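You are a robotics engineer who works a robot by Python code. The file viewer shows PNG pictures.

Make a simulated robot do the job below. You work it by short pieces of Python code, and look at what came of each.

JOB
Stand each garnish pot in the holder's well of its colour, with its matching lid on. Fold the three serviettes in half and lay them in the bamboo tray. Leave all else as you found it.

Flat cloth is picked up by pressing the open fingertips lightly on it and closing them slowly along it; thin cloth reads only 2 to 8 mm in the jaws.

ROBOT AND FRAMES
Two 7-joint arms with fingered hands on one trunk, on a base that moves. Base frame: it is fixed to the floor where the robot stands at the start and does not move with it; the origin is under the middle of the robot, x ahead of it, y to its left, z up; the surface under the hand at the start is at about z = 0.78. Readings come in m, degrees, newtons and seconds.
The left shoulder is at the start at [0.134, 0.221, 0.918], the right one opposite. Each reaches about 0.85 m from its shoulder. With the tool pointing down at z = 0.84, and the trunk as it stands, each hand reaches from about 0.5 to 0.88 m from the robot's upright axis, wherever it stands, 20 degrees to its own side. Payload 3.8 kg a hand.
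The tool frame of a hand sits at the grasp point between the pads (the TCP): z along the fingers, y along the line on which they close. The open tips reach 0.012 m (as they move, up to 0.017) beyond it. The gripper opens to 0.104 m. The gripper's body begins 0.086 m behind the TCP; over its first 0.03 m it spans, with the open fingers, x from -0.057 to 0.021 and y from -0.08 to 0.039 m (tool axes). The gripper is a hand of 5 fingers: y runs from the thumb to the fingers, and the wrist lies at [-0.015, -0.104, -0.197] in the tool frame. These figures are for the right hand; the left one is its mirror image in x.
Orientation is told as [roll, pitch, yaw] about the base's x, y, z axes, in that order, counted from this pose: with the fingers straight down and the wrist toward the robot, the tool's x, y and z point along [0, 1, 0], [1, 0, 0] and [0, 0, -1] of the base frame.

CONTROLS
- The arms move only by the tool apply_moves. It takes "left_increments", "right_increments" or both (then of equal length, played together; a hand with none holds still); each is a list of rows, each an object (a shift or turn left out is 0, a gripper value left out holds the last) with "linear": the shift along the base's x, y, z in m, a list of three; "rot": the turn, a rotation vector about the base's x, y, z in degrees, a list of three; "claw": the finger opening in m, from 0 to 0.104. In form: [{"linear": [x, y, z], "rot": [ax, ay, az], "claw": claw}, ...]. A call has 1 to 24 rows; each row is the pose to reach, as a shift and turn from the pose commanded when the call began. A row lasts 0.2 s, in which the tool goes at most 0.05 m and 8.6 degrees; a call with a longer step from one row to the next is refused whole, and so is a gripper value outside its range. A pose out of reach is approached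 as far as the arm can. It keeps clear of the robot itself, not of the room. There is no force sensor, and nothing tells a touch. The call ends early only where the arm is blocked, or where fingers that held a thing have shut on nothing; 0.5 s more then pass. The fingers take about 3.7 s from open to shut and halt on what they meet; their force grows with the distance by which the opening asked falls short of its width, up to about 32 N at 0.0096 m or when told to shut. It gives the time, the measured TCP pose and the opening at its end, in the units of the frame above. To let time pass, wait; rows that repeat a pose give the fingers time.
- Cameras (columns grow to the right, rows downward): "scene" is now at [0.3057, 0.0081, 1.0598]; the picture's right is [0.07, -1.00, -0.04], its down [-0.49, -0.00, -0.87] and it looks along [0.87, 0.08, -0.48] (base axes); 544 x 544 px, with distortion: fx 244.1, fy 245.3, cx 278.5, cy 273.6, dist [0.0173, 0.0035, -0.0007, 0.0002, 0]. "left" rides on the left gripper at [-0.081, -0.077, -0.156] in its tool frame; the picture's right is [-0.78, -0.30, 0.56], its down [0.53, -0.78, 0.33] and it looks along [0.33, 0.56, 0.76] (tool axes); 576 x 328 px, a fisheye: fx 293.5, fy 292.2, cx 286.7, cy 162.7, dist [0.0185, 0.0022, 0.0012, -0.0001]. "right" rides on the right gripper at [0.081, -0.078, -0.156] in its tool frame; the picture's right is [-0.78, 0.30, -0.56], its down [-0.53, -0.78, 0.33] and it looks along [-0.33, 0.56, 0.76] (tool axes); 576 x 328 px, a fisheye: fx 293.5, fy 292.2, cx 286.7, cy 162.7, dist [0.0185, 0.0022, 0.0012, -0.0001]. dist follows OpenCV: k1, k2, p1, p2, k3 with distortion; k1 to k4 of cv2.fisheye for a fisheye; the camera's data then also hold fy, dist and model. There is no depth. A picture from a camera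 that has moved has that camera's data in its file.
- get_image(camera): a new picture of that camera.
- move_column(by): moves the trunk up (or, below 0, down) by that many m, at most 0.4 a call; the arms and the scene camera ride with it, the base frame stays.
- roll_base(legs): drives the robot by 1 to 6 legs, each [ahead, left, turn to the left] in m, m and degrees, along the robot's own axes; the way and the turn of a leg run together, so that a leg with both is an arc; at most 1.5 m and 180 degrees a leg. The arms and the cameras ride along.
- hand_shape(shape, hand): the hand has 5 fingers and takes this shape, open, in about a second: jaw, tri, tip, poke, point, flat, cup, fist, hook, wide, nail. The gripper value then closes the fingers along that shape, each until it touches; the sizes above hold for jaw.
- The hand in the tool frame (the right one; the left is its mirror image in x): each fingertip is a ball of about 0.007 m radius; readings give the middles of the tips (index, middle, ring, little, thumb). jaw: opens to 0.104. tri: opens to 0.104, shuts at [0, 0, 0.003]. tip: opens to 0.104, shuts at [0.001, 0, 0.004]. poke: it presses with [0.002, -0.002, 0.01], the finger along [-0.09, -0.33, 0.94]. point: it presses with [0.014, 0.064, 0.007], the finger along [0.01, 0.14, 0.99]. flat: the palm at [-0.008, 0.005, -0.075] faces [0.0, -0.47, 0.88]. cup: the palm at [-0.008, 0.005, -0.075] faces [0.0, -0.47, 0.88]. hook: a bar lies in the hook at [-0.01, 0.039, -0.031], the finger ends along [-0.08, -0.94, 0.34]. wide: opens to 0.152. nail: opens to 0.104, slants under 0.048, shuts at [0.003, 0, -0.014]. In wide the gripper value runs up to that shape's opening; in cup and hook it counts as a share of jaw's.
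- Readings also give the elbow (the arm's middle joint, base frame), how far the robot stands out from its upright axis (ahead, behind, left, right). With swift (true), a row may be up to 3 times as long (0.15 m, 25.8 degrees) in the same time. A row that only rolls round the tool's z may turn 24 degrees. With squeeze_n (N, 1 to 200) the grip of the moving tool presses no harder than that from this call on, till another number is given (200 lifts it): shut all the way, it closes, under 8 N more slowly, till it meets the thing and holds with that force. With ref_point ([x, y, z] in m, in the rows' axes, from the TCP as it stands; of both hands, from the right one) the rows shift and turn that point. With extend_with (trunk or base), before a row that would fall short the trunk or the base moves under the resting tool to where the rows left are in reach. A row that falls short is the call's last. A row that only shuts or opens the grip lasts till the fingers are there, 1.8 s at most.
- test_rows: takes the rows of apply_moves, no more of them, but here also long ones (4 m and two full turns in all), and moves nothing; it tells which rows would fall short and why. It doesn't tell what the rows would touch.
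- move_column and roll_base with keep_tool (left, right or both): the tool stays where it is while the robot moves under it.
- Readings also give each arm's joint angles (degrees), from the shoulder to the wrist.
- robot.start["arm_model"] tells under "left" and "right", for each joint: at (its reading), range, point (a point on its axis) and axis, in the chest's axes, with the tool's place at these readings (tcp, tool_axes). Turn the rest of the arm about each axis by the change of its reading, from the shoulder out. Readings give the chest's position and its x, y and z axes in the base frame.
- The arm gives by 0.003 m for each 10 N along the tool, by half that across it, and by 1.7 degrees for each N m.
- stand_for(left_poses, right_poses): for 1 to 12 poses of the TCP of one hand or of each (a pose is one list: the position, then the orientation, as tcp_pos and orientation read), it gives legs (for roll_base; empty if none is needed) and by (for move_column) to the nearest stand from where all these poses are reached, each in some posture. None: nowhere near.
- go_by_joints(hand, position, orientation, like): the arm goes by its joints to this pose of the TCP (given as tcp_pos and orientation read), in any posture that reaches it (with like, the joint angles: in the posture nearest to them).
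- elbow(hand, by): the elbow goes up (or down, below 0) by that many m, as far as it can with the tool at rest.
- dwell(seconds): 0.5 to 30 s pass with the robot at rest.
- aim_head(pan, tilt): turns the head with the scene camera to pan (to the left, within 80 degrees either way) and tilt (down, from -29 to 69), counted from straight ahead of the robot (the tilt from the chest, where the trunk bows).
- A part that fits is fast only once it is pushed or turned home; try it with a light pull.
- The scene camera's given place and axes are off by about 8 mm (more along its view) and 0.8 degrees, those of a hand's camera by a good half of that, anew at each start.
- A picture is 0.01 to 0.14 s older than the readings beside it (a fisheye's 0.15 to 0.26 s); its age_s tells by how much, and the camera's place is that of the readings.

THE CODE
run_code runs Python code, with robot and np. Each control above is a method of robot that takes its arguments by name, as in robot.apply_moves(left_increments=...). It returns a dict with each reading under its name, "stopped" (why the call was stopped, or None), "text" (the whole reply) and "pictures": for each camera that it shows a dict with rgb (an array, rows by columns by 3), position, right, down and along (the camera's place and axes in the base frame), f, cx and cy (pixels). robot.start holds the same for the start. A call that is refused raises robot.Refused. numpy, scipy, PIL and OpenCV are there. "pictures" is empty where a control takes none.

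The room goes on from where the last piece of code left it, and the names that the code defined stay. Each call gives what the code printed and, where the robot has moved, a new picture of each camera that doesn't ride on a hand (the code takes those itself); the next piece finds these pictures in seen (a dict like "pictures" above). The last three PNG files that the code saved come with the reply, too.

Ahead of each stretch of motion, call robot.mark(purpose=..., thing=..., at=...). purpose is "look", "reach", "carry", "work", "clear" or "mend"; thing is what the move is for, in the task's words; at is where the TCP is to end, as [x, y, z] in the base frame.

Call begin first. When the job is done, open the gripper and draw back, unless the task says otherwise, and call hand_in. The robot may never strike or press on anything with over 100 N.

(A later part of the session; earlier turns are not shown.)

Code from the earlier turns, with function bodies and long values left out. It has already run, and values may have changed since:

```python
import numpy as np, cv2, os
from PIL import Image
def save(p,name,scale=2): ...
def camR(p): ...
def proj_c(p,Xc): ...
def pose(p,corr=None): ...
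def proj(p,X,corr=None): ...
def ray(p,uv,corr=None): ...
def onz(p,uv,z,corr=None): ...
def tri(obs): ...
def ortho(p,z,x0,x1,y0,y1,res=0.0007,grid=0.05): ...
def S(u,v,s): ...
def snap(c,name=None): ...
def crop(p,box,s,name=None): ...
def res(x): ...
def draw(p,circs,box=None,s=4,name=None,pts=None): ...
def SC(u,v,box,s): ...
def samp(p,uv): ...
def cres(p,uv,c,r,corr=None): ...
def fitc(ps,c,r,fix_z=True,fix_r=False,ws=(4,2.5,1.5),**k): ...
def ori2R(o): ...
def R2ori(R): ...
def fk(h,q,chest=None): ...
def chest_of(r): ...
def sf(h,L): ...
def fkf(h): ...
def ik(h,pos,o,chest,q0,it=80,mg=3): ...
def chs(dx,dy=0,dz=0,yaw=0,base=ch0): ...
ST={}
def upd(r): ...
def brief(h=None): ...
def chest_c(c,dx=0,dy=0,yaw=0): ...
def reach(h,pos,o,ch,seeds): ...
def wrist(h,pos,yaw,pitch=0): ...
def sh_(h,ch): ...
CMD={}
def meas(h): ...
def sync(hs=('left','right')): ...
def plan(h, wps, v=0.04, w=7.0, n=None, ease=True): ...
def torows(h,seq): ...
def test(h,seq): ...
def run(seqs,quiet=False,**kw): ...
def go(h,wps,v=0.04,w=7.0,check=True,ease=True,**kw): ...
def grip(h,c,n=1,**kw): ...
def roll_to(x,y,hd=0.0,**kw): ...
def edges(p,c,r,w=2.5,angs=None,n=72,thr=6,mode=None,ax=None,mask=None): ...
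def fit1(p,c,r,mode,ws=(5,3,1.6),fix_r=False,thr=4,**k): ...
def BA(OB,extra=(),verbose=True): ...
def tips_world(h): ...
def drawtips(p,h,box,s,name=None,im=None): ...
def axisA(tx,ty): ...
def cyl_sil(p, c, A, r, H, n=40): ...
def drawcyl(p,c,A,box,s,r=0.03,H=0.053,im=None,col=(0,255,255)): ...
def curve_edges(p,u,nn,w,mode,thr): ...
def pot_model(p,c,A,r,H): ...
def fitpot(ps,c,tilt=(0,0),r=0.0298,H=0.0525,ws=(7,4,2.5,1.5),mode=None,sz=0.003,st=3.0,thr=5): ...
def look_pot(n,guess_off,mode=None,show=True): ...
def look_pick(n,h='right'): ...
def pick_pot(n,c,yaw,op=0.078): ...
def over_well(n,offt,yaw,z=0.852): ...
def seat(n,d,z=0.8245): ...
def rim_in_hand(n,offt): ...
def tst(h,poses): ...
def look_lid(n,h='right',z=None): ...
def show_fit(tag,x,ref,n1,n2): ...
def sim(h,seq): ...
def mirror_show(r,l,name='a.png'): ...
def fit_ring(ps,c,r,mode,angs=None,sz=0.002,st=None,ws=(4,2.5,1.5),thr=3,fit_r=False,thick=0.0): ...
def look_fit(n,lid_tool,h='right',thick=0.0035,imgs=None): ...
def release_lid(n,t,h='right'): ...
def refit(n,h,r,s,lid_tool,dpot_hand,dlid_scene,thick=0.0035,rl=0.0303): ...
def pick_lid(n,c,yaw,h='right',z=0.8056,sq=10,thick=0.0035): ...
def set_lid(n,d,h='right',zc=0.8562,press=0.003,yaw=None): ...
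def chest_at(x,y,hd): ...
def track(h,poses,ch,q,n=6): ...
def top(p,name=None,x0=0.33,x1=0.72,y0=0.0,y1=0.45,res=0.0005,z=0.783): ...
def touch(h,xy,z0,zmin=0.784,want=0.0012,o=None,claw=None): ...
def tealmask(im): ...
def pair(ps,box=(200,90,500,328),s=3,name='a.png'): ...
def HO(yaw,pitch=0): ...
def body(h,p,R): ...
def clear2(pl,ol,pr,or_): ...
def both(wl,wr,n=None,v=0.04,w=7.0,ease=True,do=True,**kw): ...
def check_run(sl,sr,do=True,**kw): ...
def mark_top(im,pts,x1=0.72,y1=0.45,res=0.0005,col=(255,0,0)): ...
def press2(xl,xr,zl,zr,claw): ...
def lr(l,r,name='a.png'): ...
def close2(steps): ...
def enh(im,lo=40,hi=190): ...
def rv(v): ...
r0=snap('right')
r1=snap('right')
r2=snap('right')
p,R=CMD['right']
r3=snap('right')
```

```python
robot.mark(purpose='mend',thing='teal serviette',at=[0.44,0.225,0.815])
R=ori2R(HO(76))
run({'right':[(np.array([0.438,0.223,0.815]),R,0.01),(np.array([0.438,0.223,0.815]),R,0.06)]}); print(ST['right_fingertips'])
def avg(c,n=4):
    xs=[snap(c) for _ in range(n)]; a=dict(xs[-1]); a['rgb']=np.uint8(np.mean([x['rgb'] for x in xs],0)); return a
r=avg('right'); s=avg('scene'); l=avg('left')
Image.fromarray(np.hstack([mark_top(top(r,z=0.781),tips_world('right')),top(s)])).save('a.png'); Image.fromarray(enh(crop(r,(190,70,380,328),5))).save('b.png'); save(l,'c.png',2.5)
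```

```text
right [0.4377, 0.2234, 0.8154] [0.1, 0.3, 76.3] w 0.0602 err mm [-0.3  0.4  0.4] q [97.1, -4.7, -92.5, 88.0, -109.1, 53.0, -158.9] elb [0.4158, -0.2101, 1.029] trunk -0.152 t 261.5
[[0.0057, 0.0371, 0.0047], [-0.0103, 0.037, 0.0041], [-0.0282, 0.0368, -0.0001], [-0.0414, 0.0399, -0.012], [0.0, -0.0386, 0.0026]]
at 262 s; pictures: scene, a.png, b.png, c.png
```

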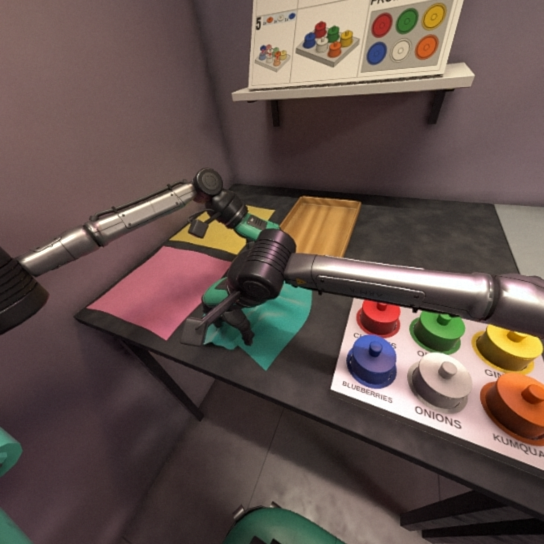

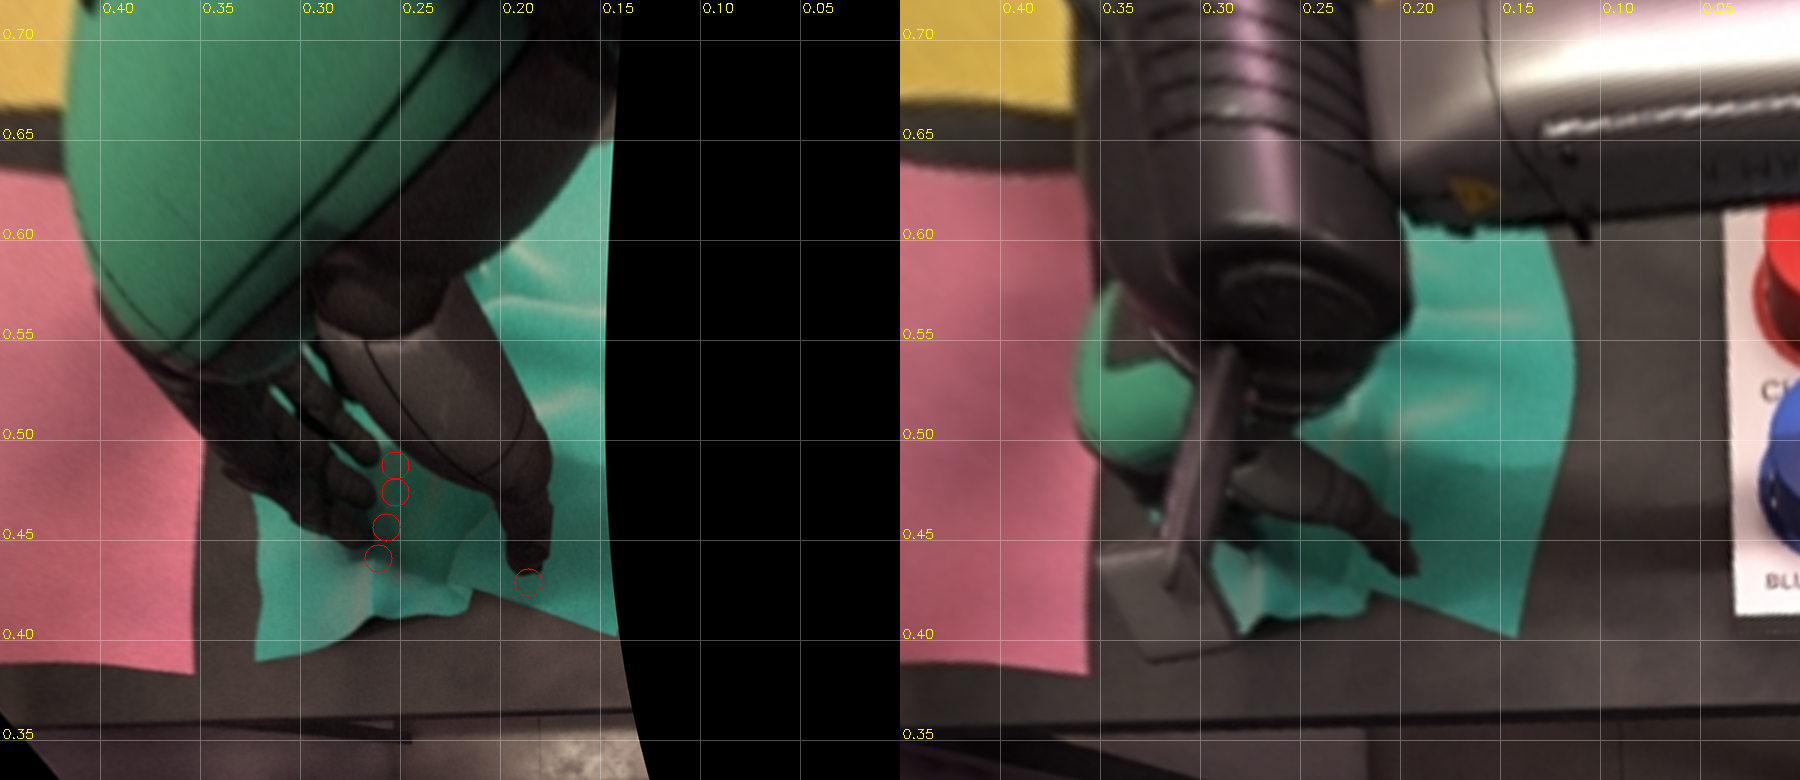

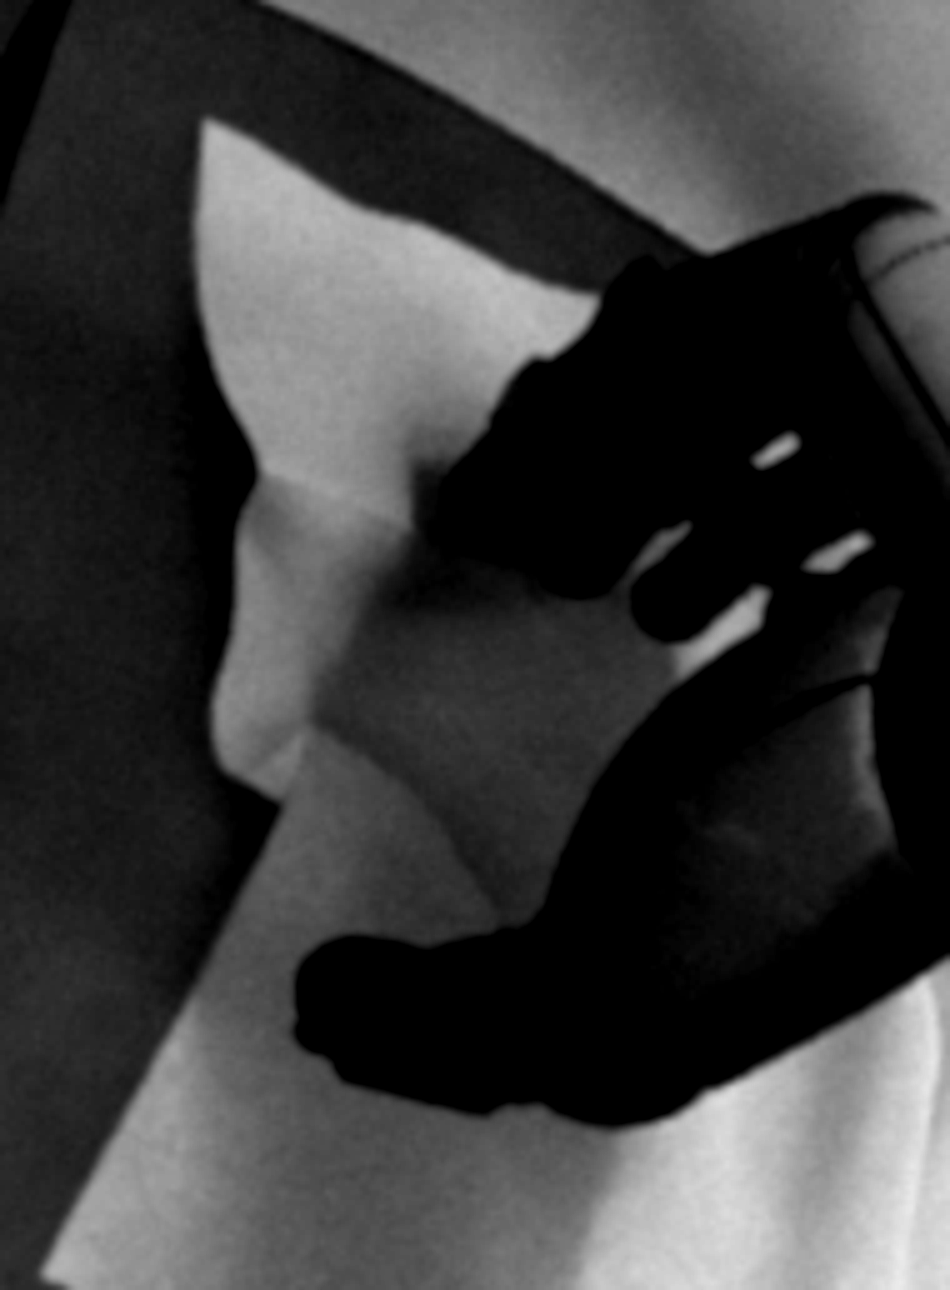

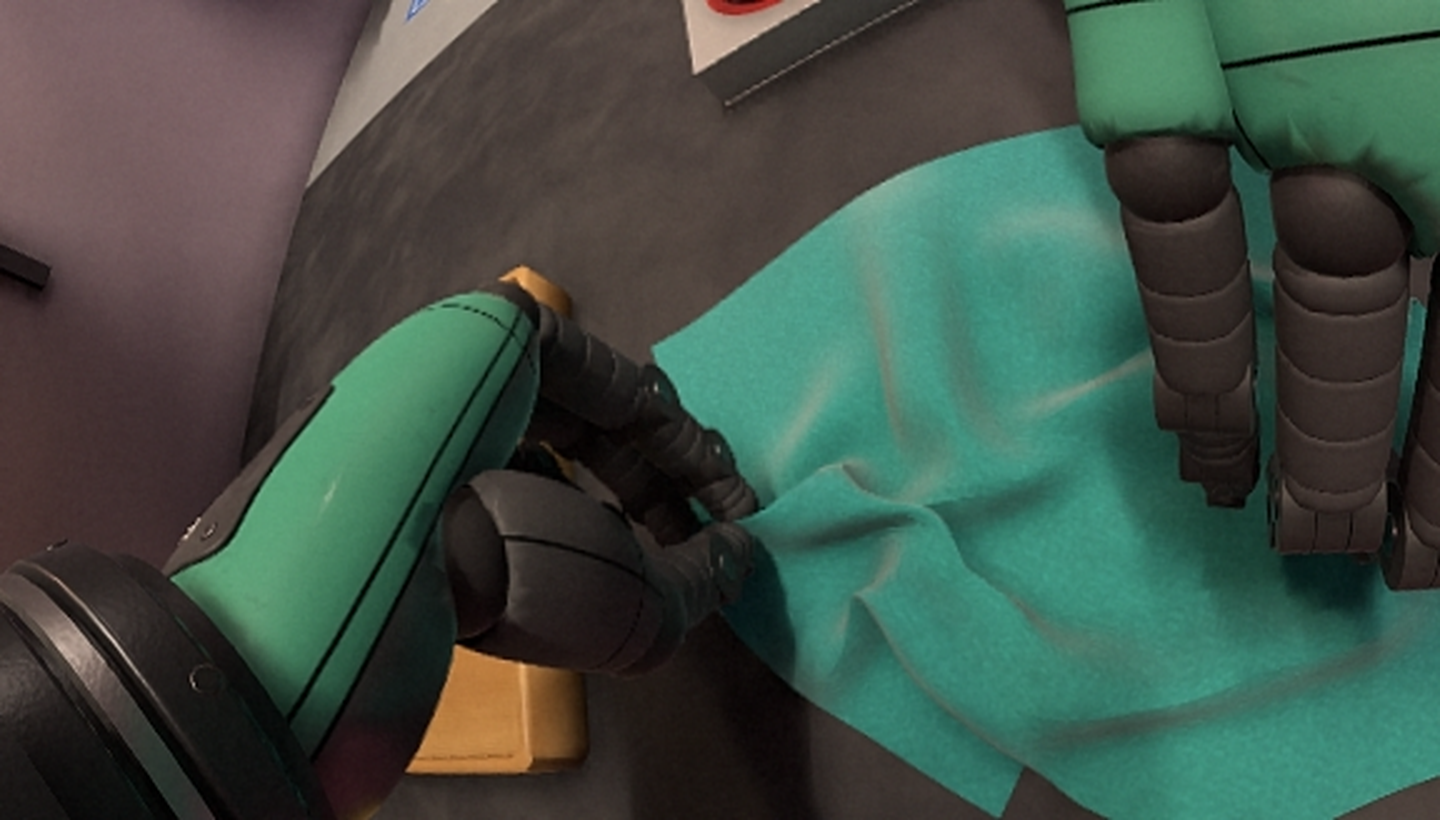

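```python
robot.mark(purpose='mend',thing='teal serviette',at=[0.437,0.220,0.79])
R=ori2R(HO(78,0.3))
run({'right':[(np.array([0.437,0.220,z]),R,None) for z in(0.807,0.800,0.794,0.7895)]}); print(ST['right_fingertips']); r0=snap('right')
grip('right',0.104); print(ST['right_fingertips']); r1=snap('right')
pair([r0,r1],box=(150,60,400,328),s=3.2)
s=snap('scene'); Image.fromarray(np.hstack([mark_top(top(r1,z=0.781),tips_world('right')),top(s)])).save('b.png')
```

```text
right [0.4359, 0.2213, 0.7923] [0.0, -0.4, 77.8] w 0.0603 err mm [-1.1  1.3  2.8] q [94.8, -4.0, -94.5, 87.9, -110.6, 50.0, -160.5] elb [0.414, -0.2131, 1.017] trunk -0.152 t 262.8
[[0.0057, 0.0371, 0.0047], [-0.0103, 0.037, 0.0041], [-0.0285, 0.0386, -0.0002], [-0.0429, 0.0387, -0.0122], [0.0, -0.0386, 0.0026]]
right [0.4366, 0.2204, 0.7907] [-0.1, -0.3, 77.9] w 0.0975 err mm [-0.4  0.4  1.2] q [94.8, -3.9, -94.7, 88.0, -110.7, 49.9, -160.6] elb [0.414, -0.214, 1.0169] trunk -0.152 t 264.7
[[0.0065, 0.0569, 0.003], [-0.011, 0.0603, 0.003], [-0.0276, 0.0588, -0.0002], [-0.0429, 0.057, -0.0191], [0.0006, -0.0595, 0.0005]]
at 265 s; pictures: scene, a.png, b.png
```

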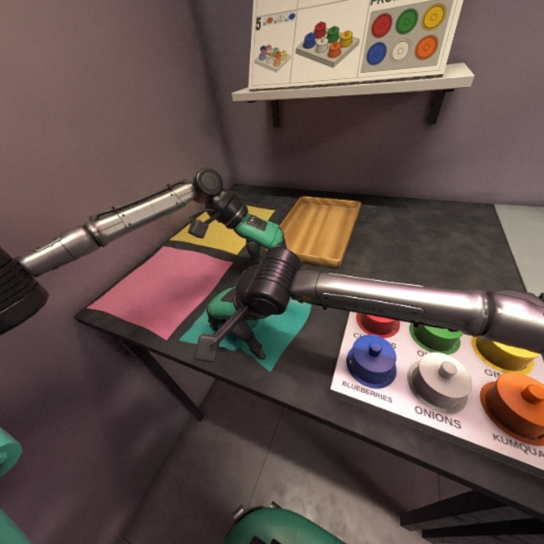

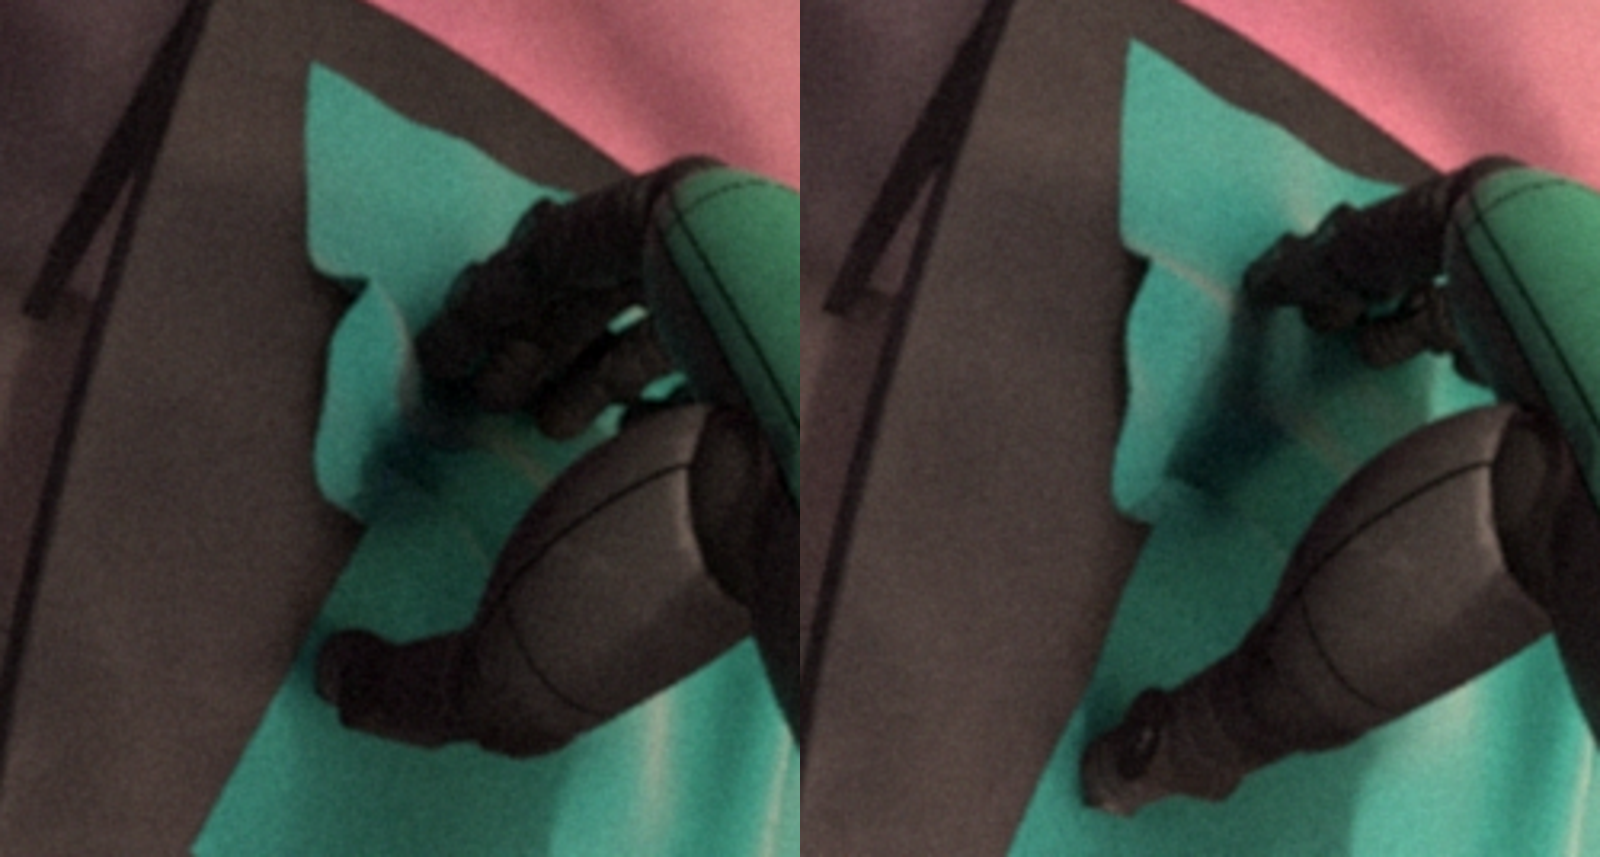

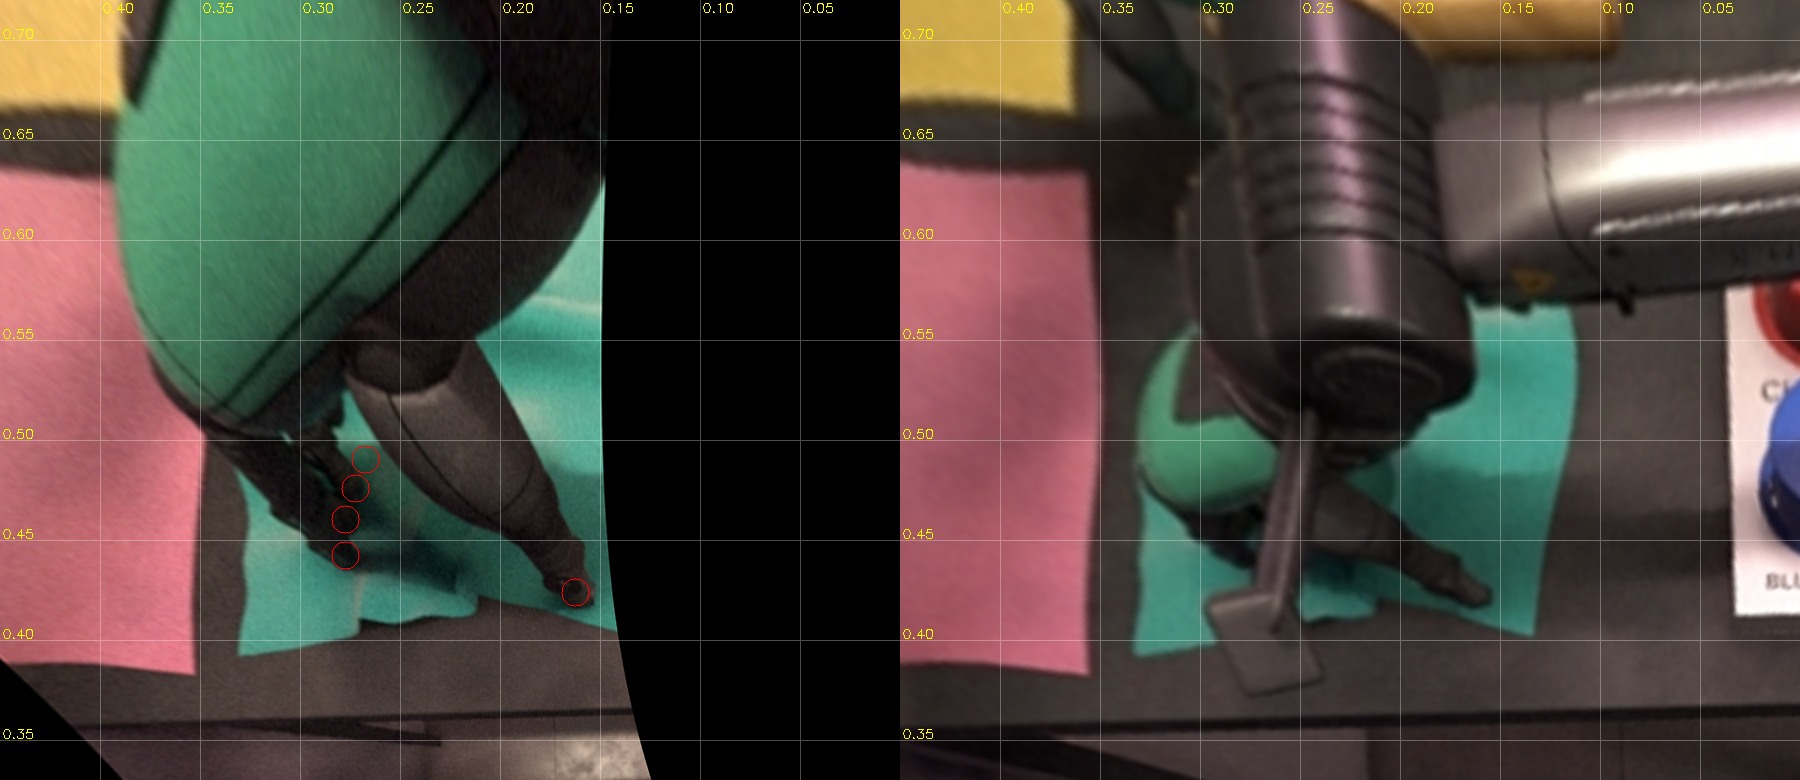

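```python
robot.mark(purpose='reach',thing='teal serviette',at=[0.443,0.231,0.7875])
R=ori2R(HO(76,0.2))
run({'right':[(np.array([0.437,0.221,0.799]),R,None),(np.array([0.439,0.224,0.808]),R,0.095),(np.array([0.441,0.228,0.811]),R,0.085),(np.array([0.441,0.228,0.811]),R,0.052),
  (np.array([0.443,0.231,0.803]),R,0.052),(np.array([0.443,0.231,0.795]),R,0.052),(np.array([0.443,0.231,0.7875]),R,0.052)]}); print(ST['right_fingertips']); r0=snap('right')
p=CMD['right'][0]
run({'right':[(p+[0,0,-0.0005*(i+1)],R,0.052-0.0045*(i+1)) for i in range(6)]},squeeze_n=15); print(ST['right_fingertips']); r1=snap('right')
pair([r0,r1],box=(150,60,400,328),s=3.2)
```

```text
right [0.4422, 0.2318, 0.7921] [0.0, 0.1, 76.1] w 0.052 err mm [-0.8  0.8  4.6] q [95.0, -6.6, -94.5, 84.2, -110.4, 50.4, -159.8] elb [0.4119, -0.2001, 1.0189] trunk -0.152 t 267.8
[[0.0057, 0.0318, 0.0042], [-0.0108, 0.0333, 0.0038], [-0.028, 0.0329, -0.0004], [-0.043, 0.0358, -0.0123], [-0.0001, -0.0343, 0.0039]]
right [0.4432, 0.235, 0.7914] [0.0, -0.9, 76.1] w 0.0219 err mm [0.2 4.  6.9] q [94.6, -6.4, -94.6, 84.4, -111.2, 49.4, -159.5] elb [0.4119, -0.201, 1.0169] trunk -0.152 t 269.8
[[0.0062, 0.0185, 0.0043], [-0.0112, 0.0158, 0.003], [-0.0277, 0.0147, 0.0011], [-0.0428, 0.0176, -0.0122], [0.0029, -0.0032, -0.0008]]
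at 270 s; pictures: scene, a.png
```

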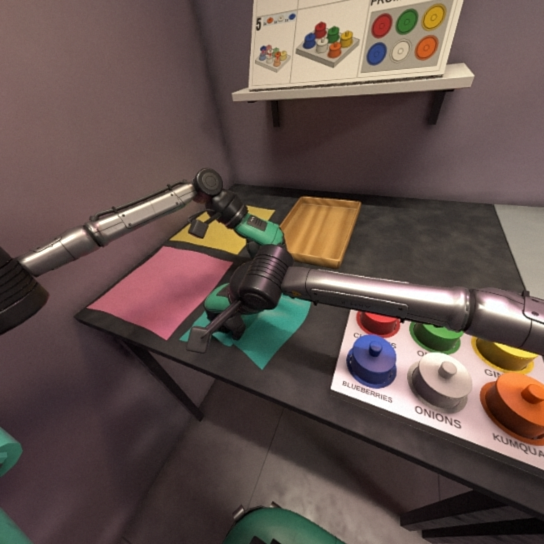

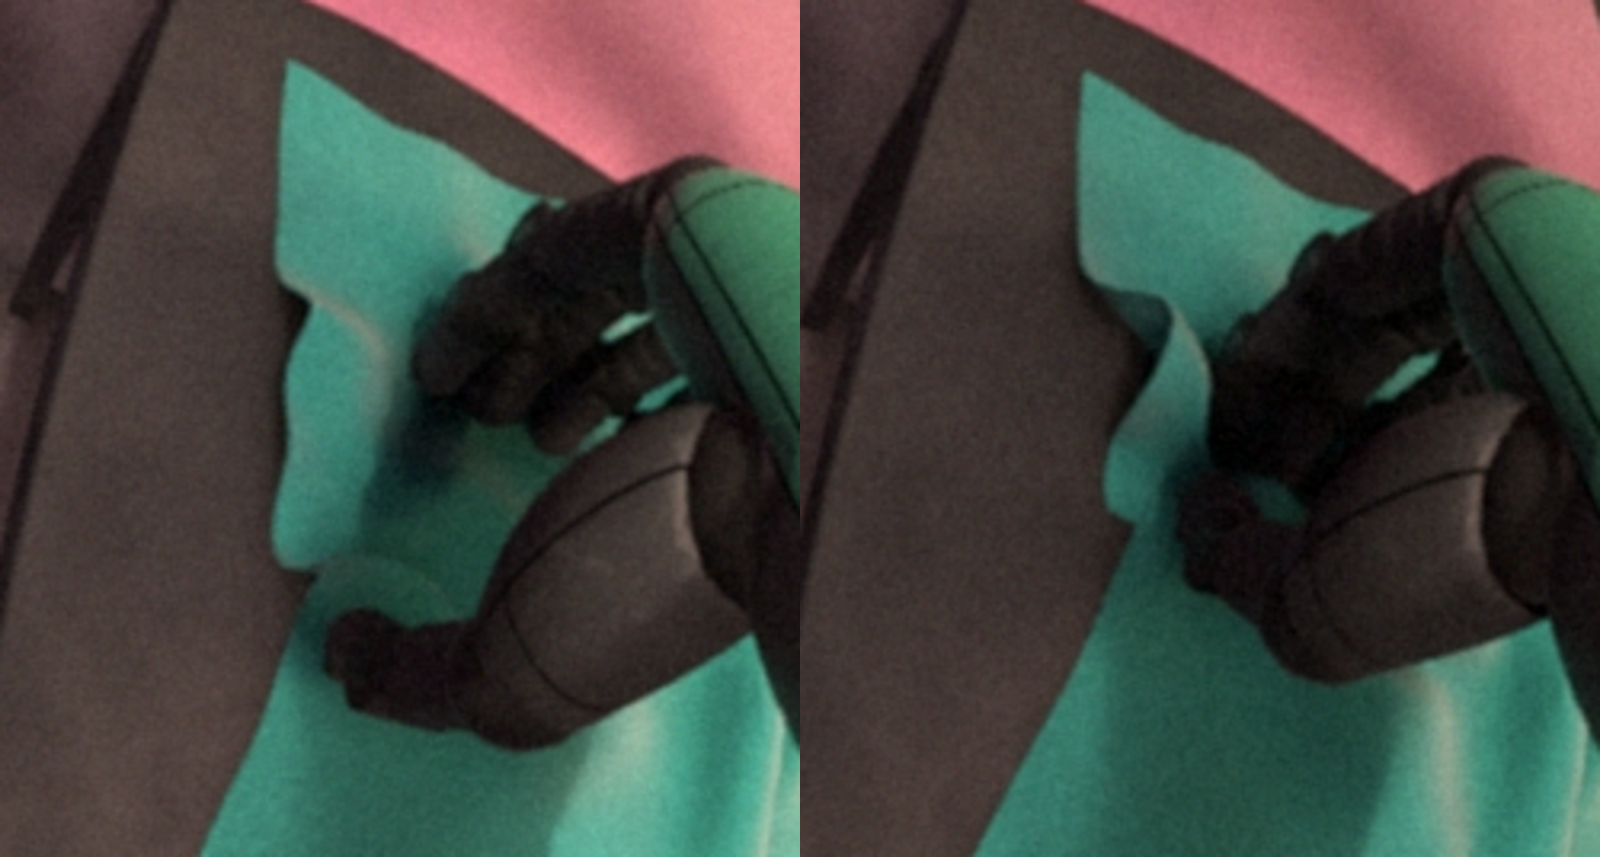

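```python
r=avg('right',10)
def gam(im,g=0.55): return np.uint8(255*(np.array(im)/255.)**g)
Image.fromarray(gam(crop(r,(230,130,340,260),9))).save('a.png')
l=avg('left',6); Image.fromarray(gam(crop(l,(400,80,576,260),6))).save('b.png')
```

```text
at 270 s; pictures: a.png, b.png
```

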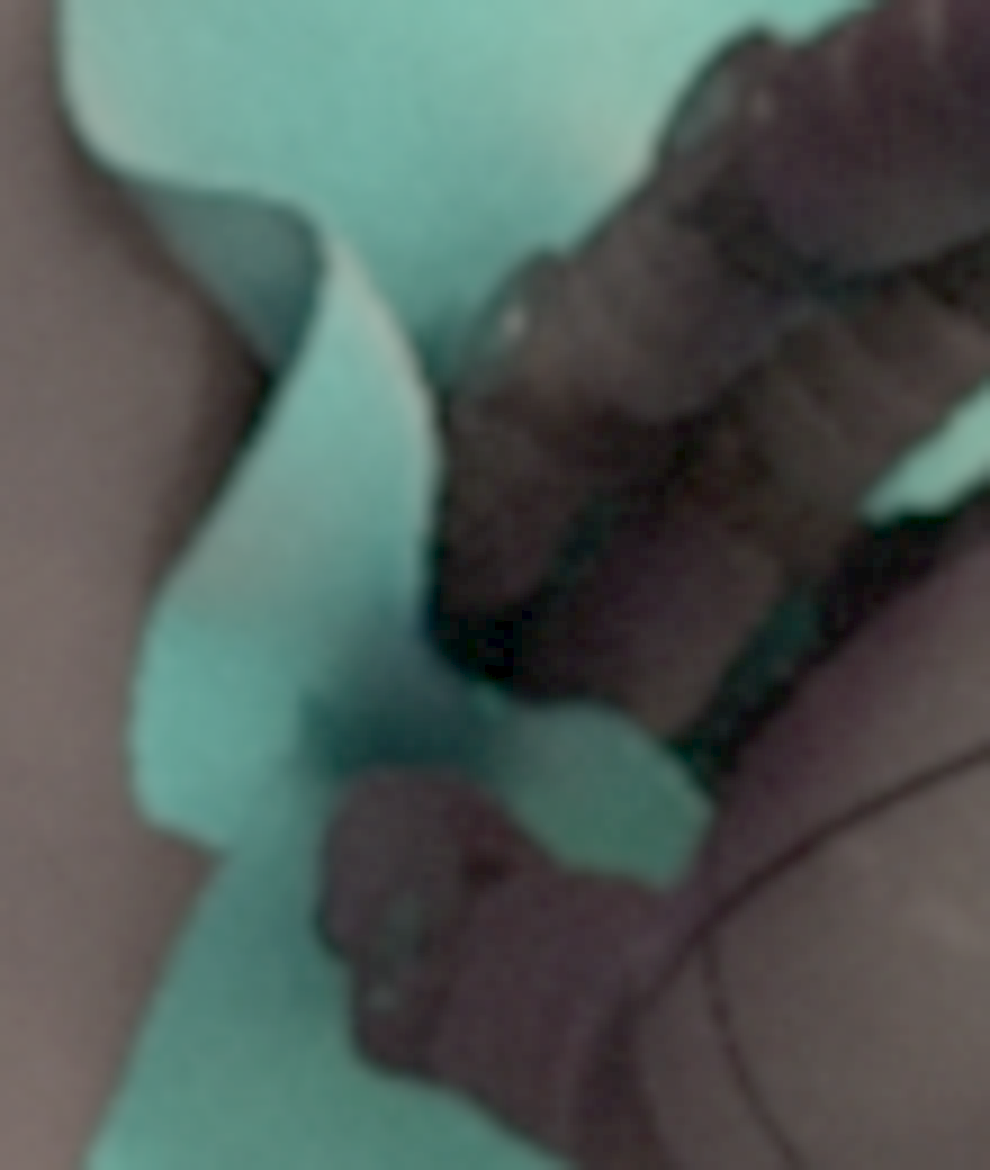

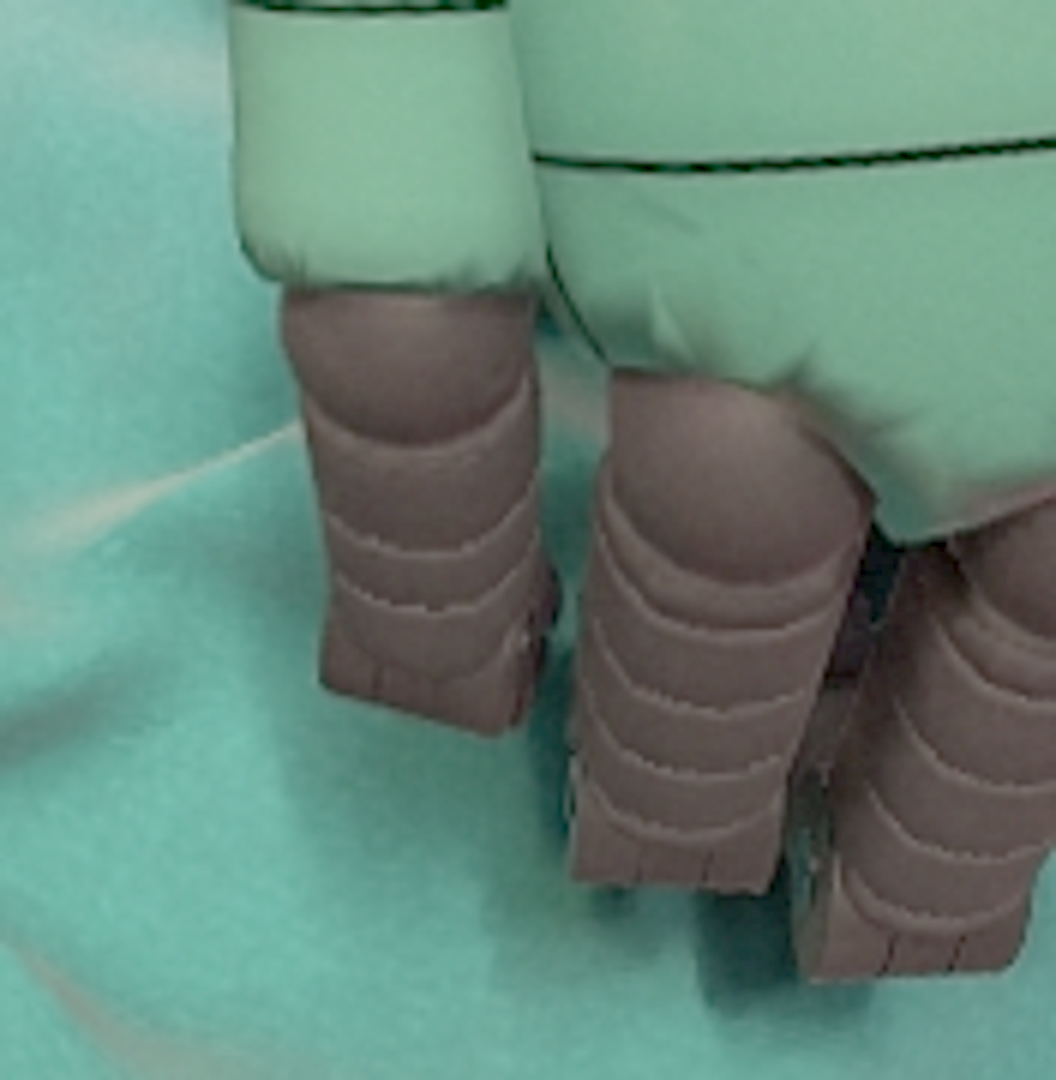

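```python
p,R=CMD['right']
run({'right':[(p+[0,0,-0.0002*(i+1)],R,c) for i,c in enumerate((0.02,0.015,0.01))]+[(p+[0,0,-0.0006],R,0.0)]},squeeze_n=15); print(ST['right_fingertips']); r2=avg('right',6)
Image.fromarray(gam(crop(r2,(230,130,340,260),8))).save('a.png')
```

```text
right [0.4433, 0.2353, 0.792] [0.0, -1.0, 76.1] w 0.0107 err mm [0.3 4.3 8.1] q [94.7, -6.4, -94.5, 84.4, -111.2, 49.4, -159.4] elb [0.4119, -0.201, 1.0169] trunk -0.152 t 271.7
[[0.0067, 0.0155, 0.0041], [-0.0116, 0.0127, 0.0023], [-0.0268, 0.0084, 0.0003], [-0.0431, 0.01, -0.0121], [0.001, -0.0001, -0.0015]]
at 272 s; pictures: scene, a.png
```

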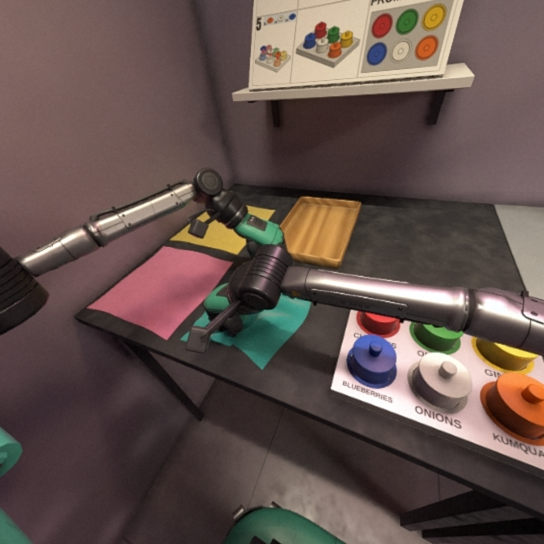

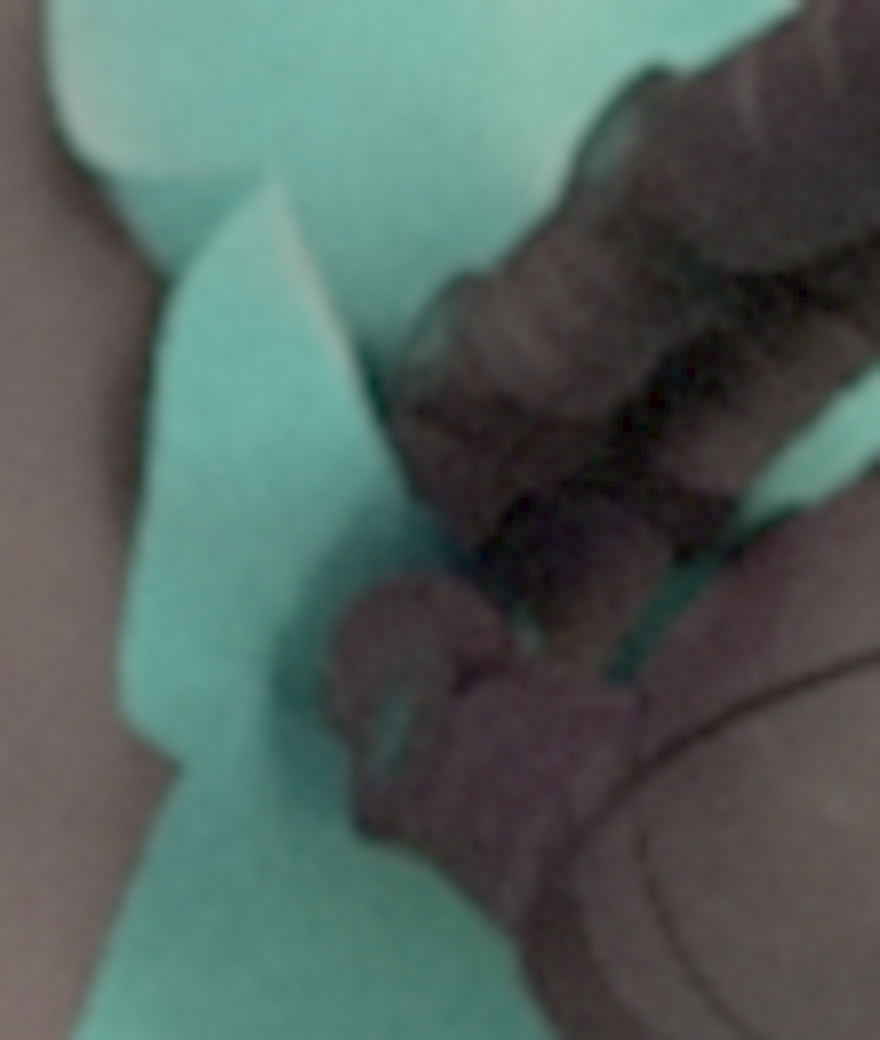

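```python
robot.mark(purpose='work',thing='teal serviette',at=[0.443,0.231,0.812])
p,R=CMD['right']
run({'right':[(np.array([p[0],p[1],z]),R,None) for z in(0.787,0.7895,0.791,0.7925,0.795,0.800,0.806,0.812)]}); print(ST['right_fingertips']); r3=avg('right',4)
pair([r2,r3],box=(150,60,400,328),s=3.2)
```

```text
right [0.443, 0.2318, 0.8125] [0.0, 0.1, 76.1] w 0.0084 err mm [0.  0.8 0.5] q [96.9, -6.3, -92.8, 85.2, -108.7, 52.1, -159.9] elb [0.4139, -0.201, 1.028] trunk -0.152 t 274.1
[[0.006, 0.0119, 0.0038], [-0.0111, 0.0117, 0.0044], [-0.0272, 0.0062, 0.0008], [-0.0436, 0.0086, -0.0122], [0.0015, -0.0001, -0.0013]]
at 275 s; pictures: scene, a.png
```

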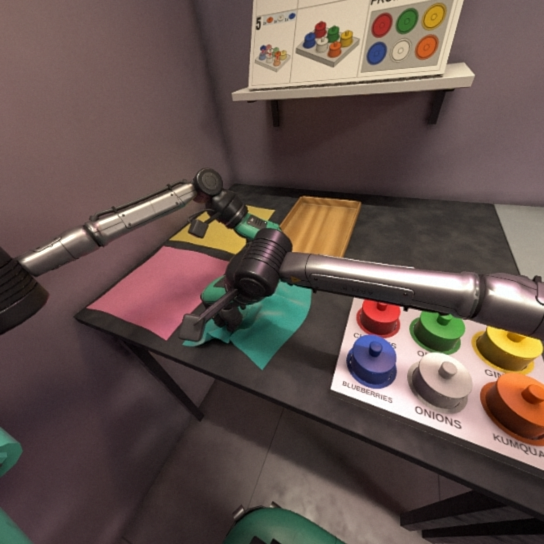

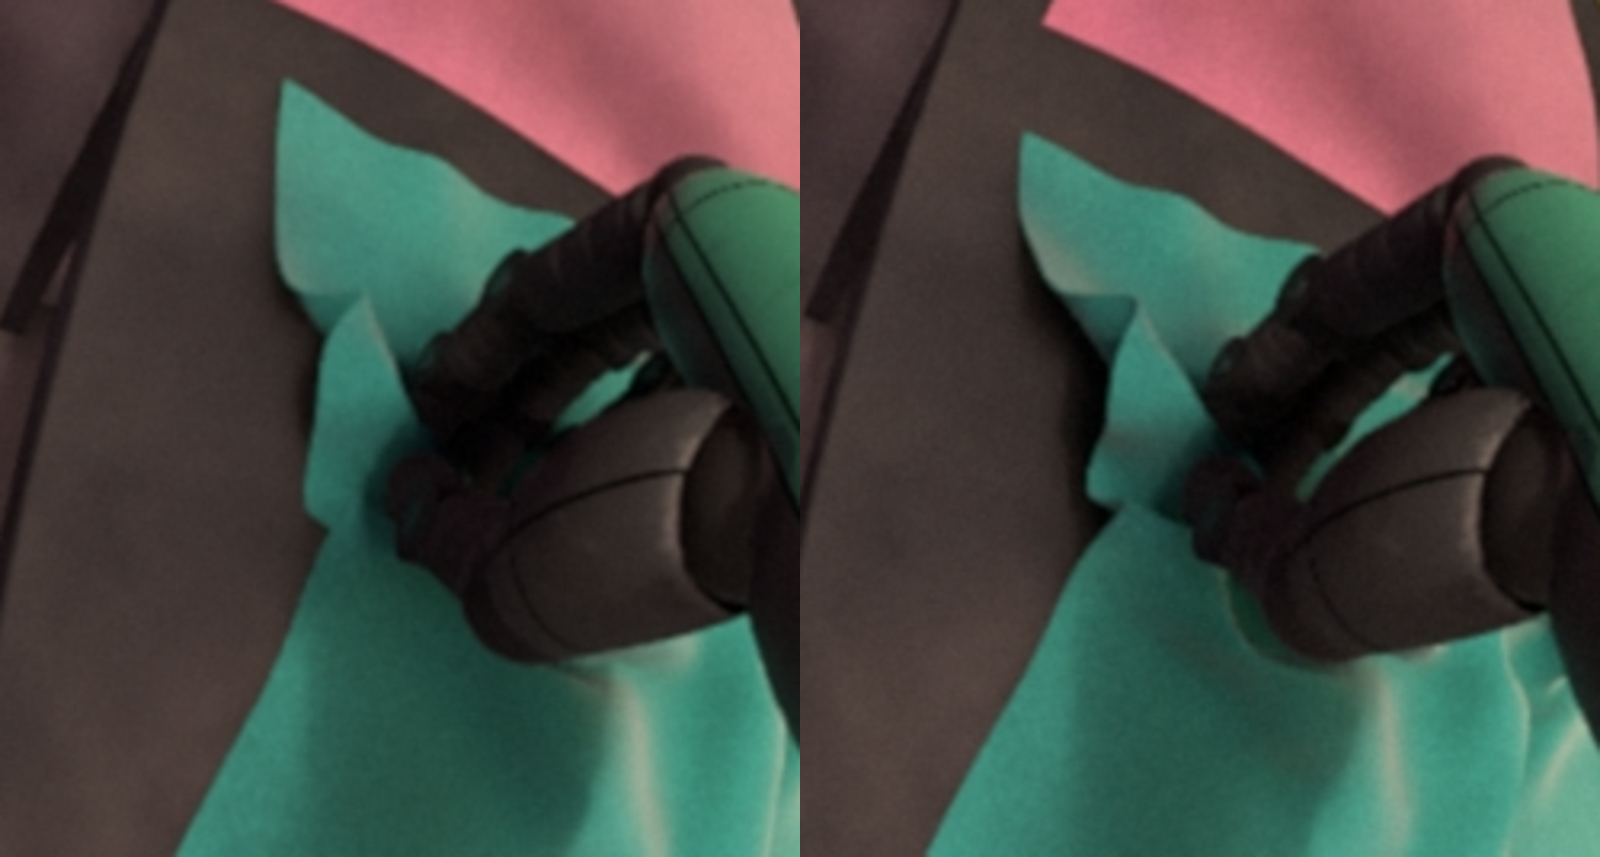

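```python
sync()
robot.mark(purpose='work',thing='teal serviette',at=[0.443,0.228,0.915])
both([([0.612,0.226,0.86],HO(-75),None),([0.621,0.226,0.915],HO(-72),None)],[([0.443,0.230,0.86],HO(76),None),([0.443,0.228,0.915],HO(72),None)],v=0.014)
l=avg('left',2); r=avg('right',2); s=avg('scene',2)
Image.fromarray(np.vstack([np.array(crop(l,(0,0,576,328),2)),np.array(crop(r,(0,0,576,328),2))])).save('b.png'); crop(s,(130,200,380,420),4,'a.png')
```

```text
rows 9 hand gap, shelf gap [0.035 0.233] elbow y 0.43 ['every row is in reach']
left [0.6209, 0.2259, 0.9149] [0.1, -0.2, -71.9] w 0.0039 err mm [-0.1 -0.1 -0.1] q [88.7, 60.0, -61.5, 84.5, 109.1, -79.9, -49.5] elb [0.294, 0.419, 1.0349] trunk -0.152 t 277.1
right [0.4431, 0.2281, 0.9143] [0.0, -0.2, 71.9] w 0.0084 err mm [ 0.1  0.1 -0.7] q [110.1, -5.5, -87.9, 87.7, -99.1, 57.5, -154.1] elb [0.415, -0.206, 1.0981] trunk -0.152 t 277.1
at 279 s; pictures: scene, b.png, a.png
```

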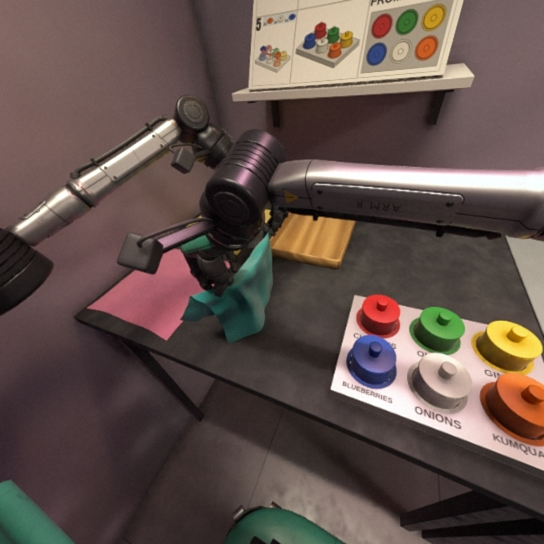

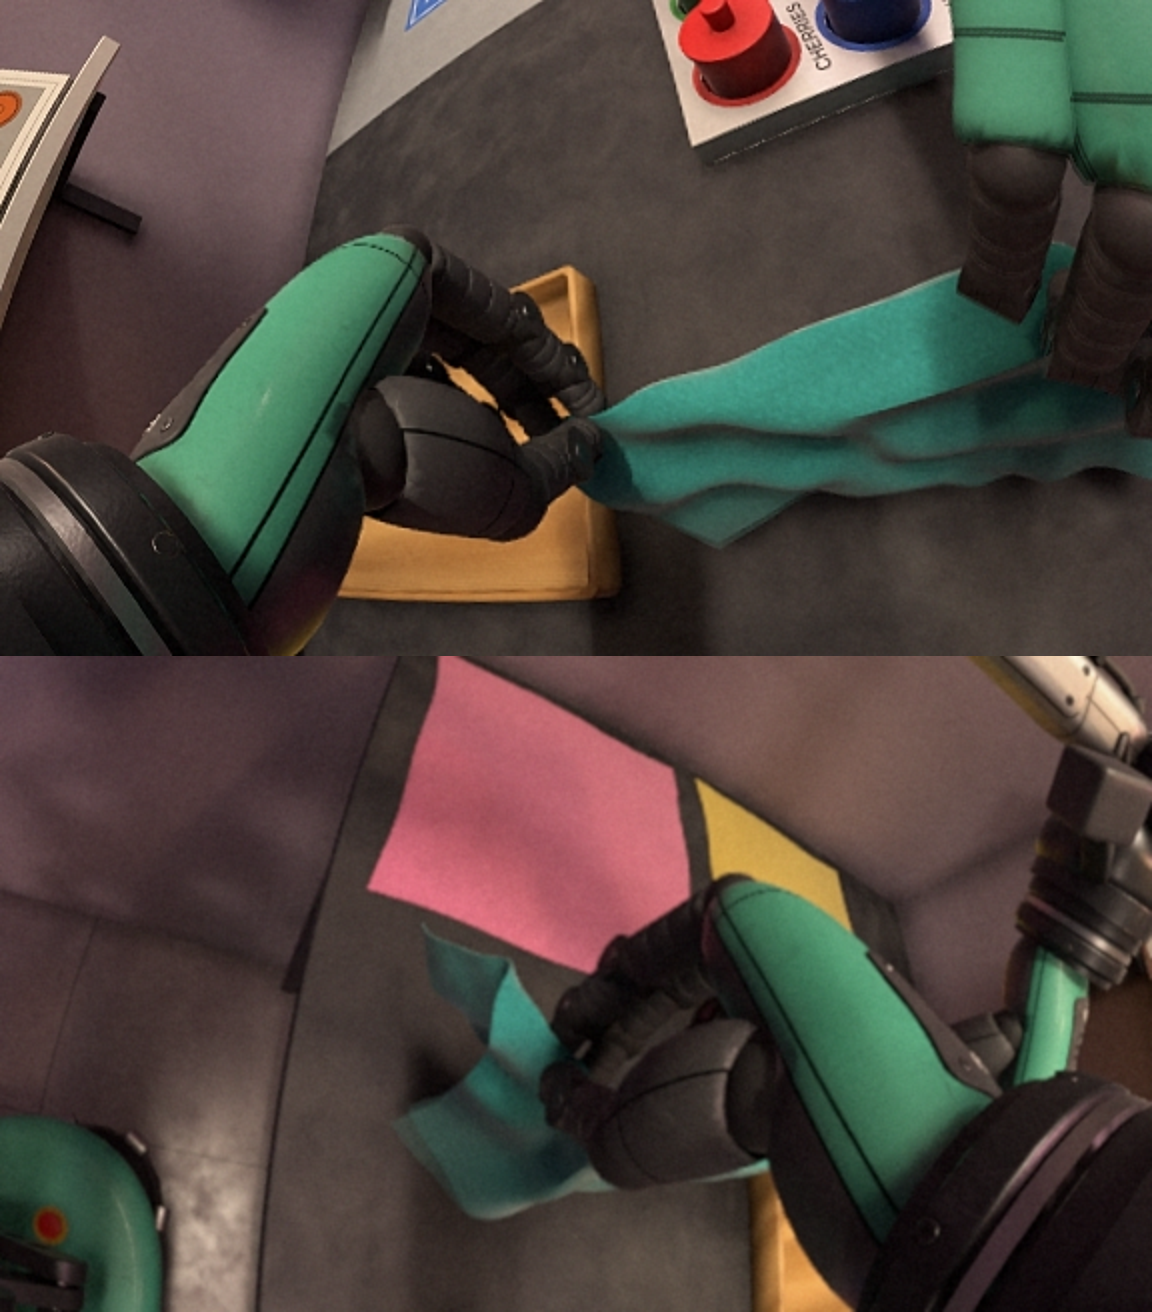

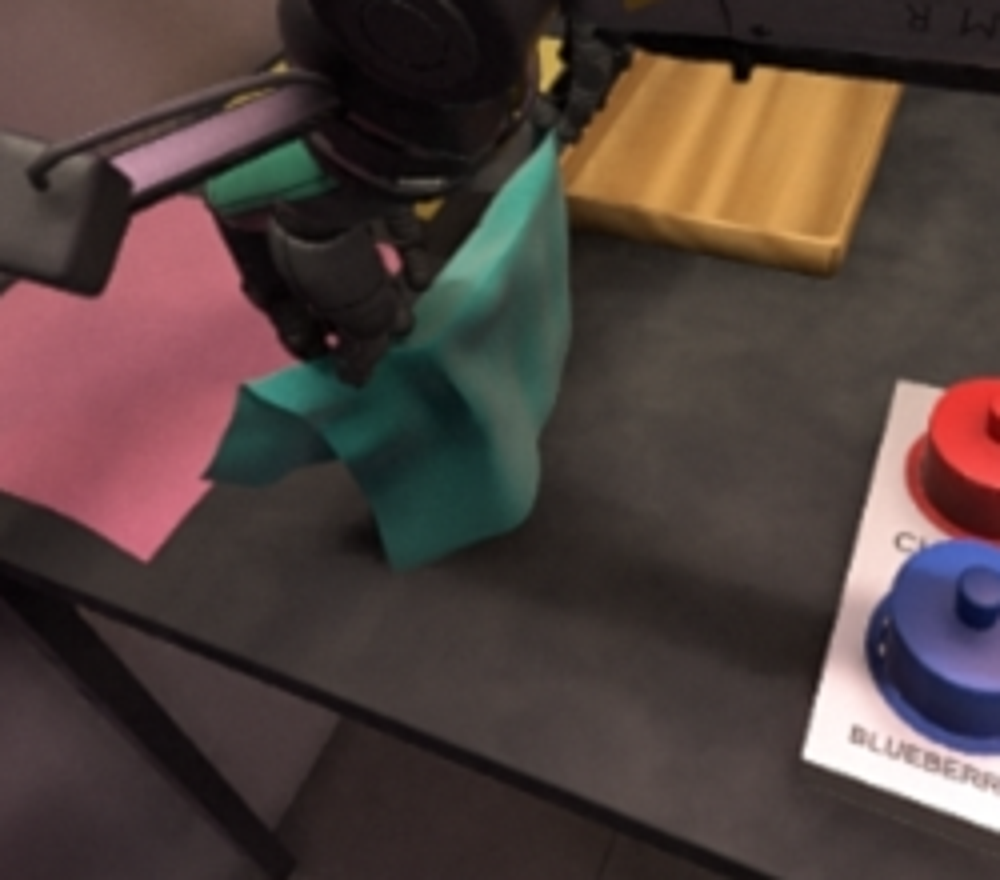

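```python
for nm,a,b in(('NL',(181.75,319.5),(212,134)),('NR',(229.25,342.5),(197,235.5)),('crest',(191,296.5),(255,152)),('cross',(213,309),(245,194))):
    try: print(nm,tri([(s,a),(r,b)]))
    except Exception as e: print(e)
Image.fromarray(gam(crop(r,(180,110,400,300),6),0.7)).save('a.png'); Image.fromarray(gam(crop(l,(270,90,576,300),4.5),0.7)).save('b.png')
```

```text
NL (array([0.4044, 0.3059, 0.8464]), [[-0.6, 0.3], [0.9, 0.9]])
NR (array([0.4172, 0.2229, 0.8003]), [[0.1, -0.1], [-0.2, -0.1]])
crest (array([0.4182, 0.2672, 0.9088]), [[-0.1, 0.1], [0.1, 0.1]])
cross (array([0.4361, 0.2532, 0.8614]), [[-0.2, 0.3], [0.7, 0.3]])
at 279 s; pictures: a.png, b.png
```

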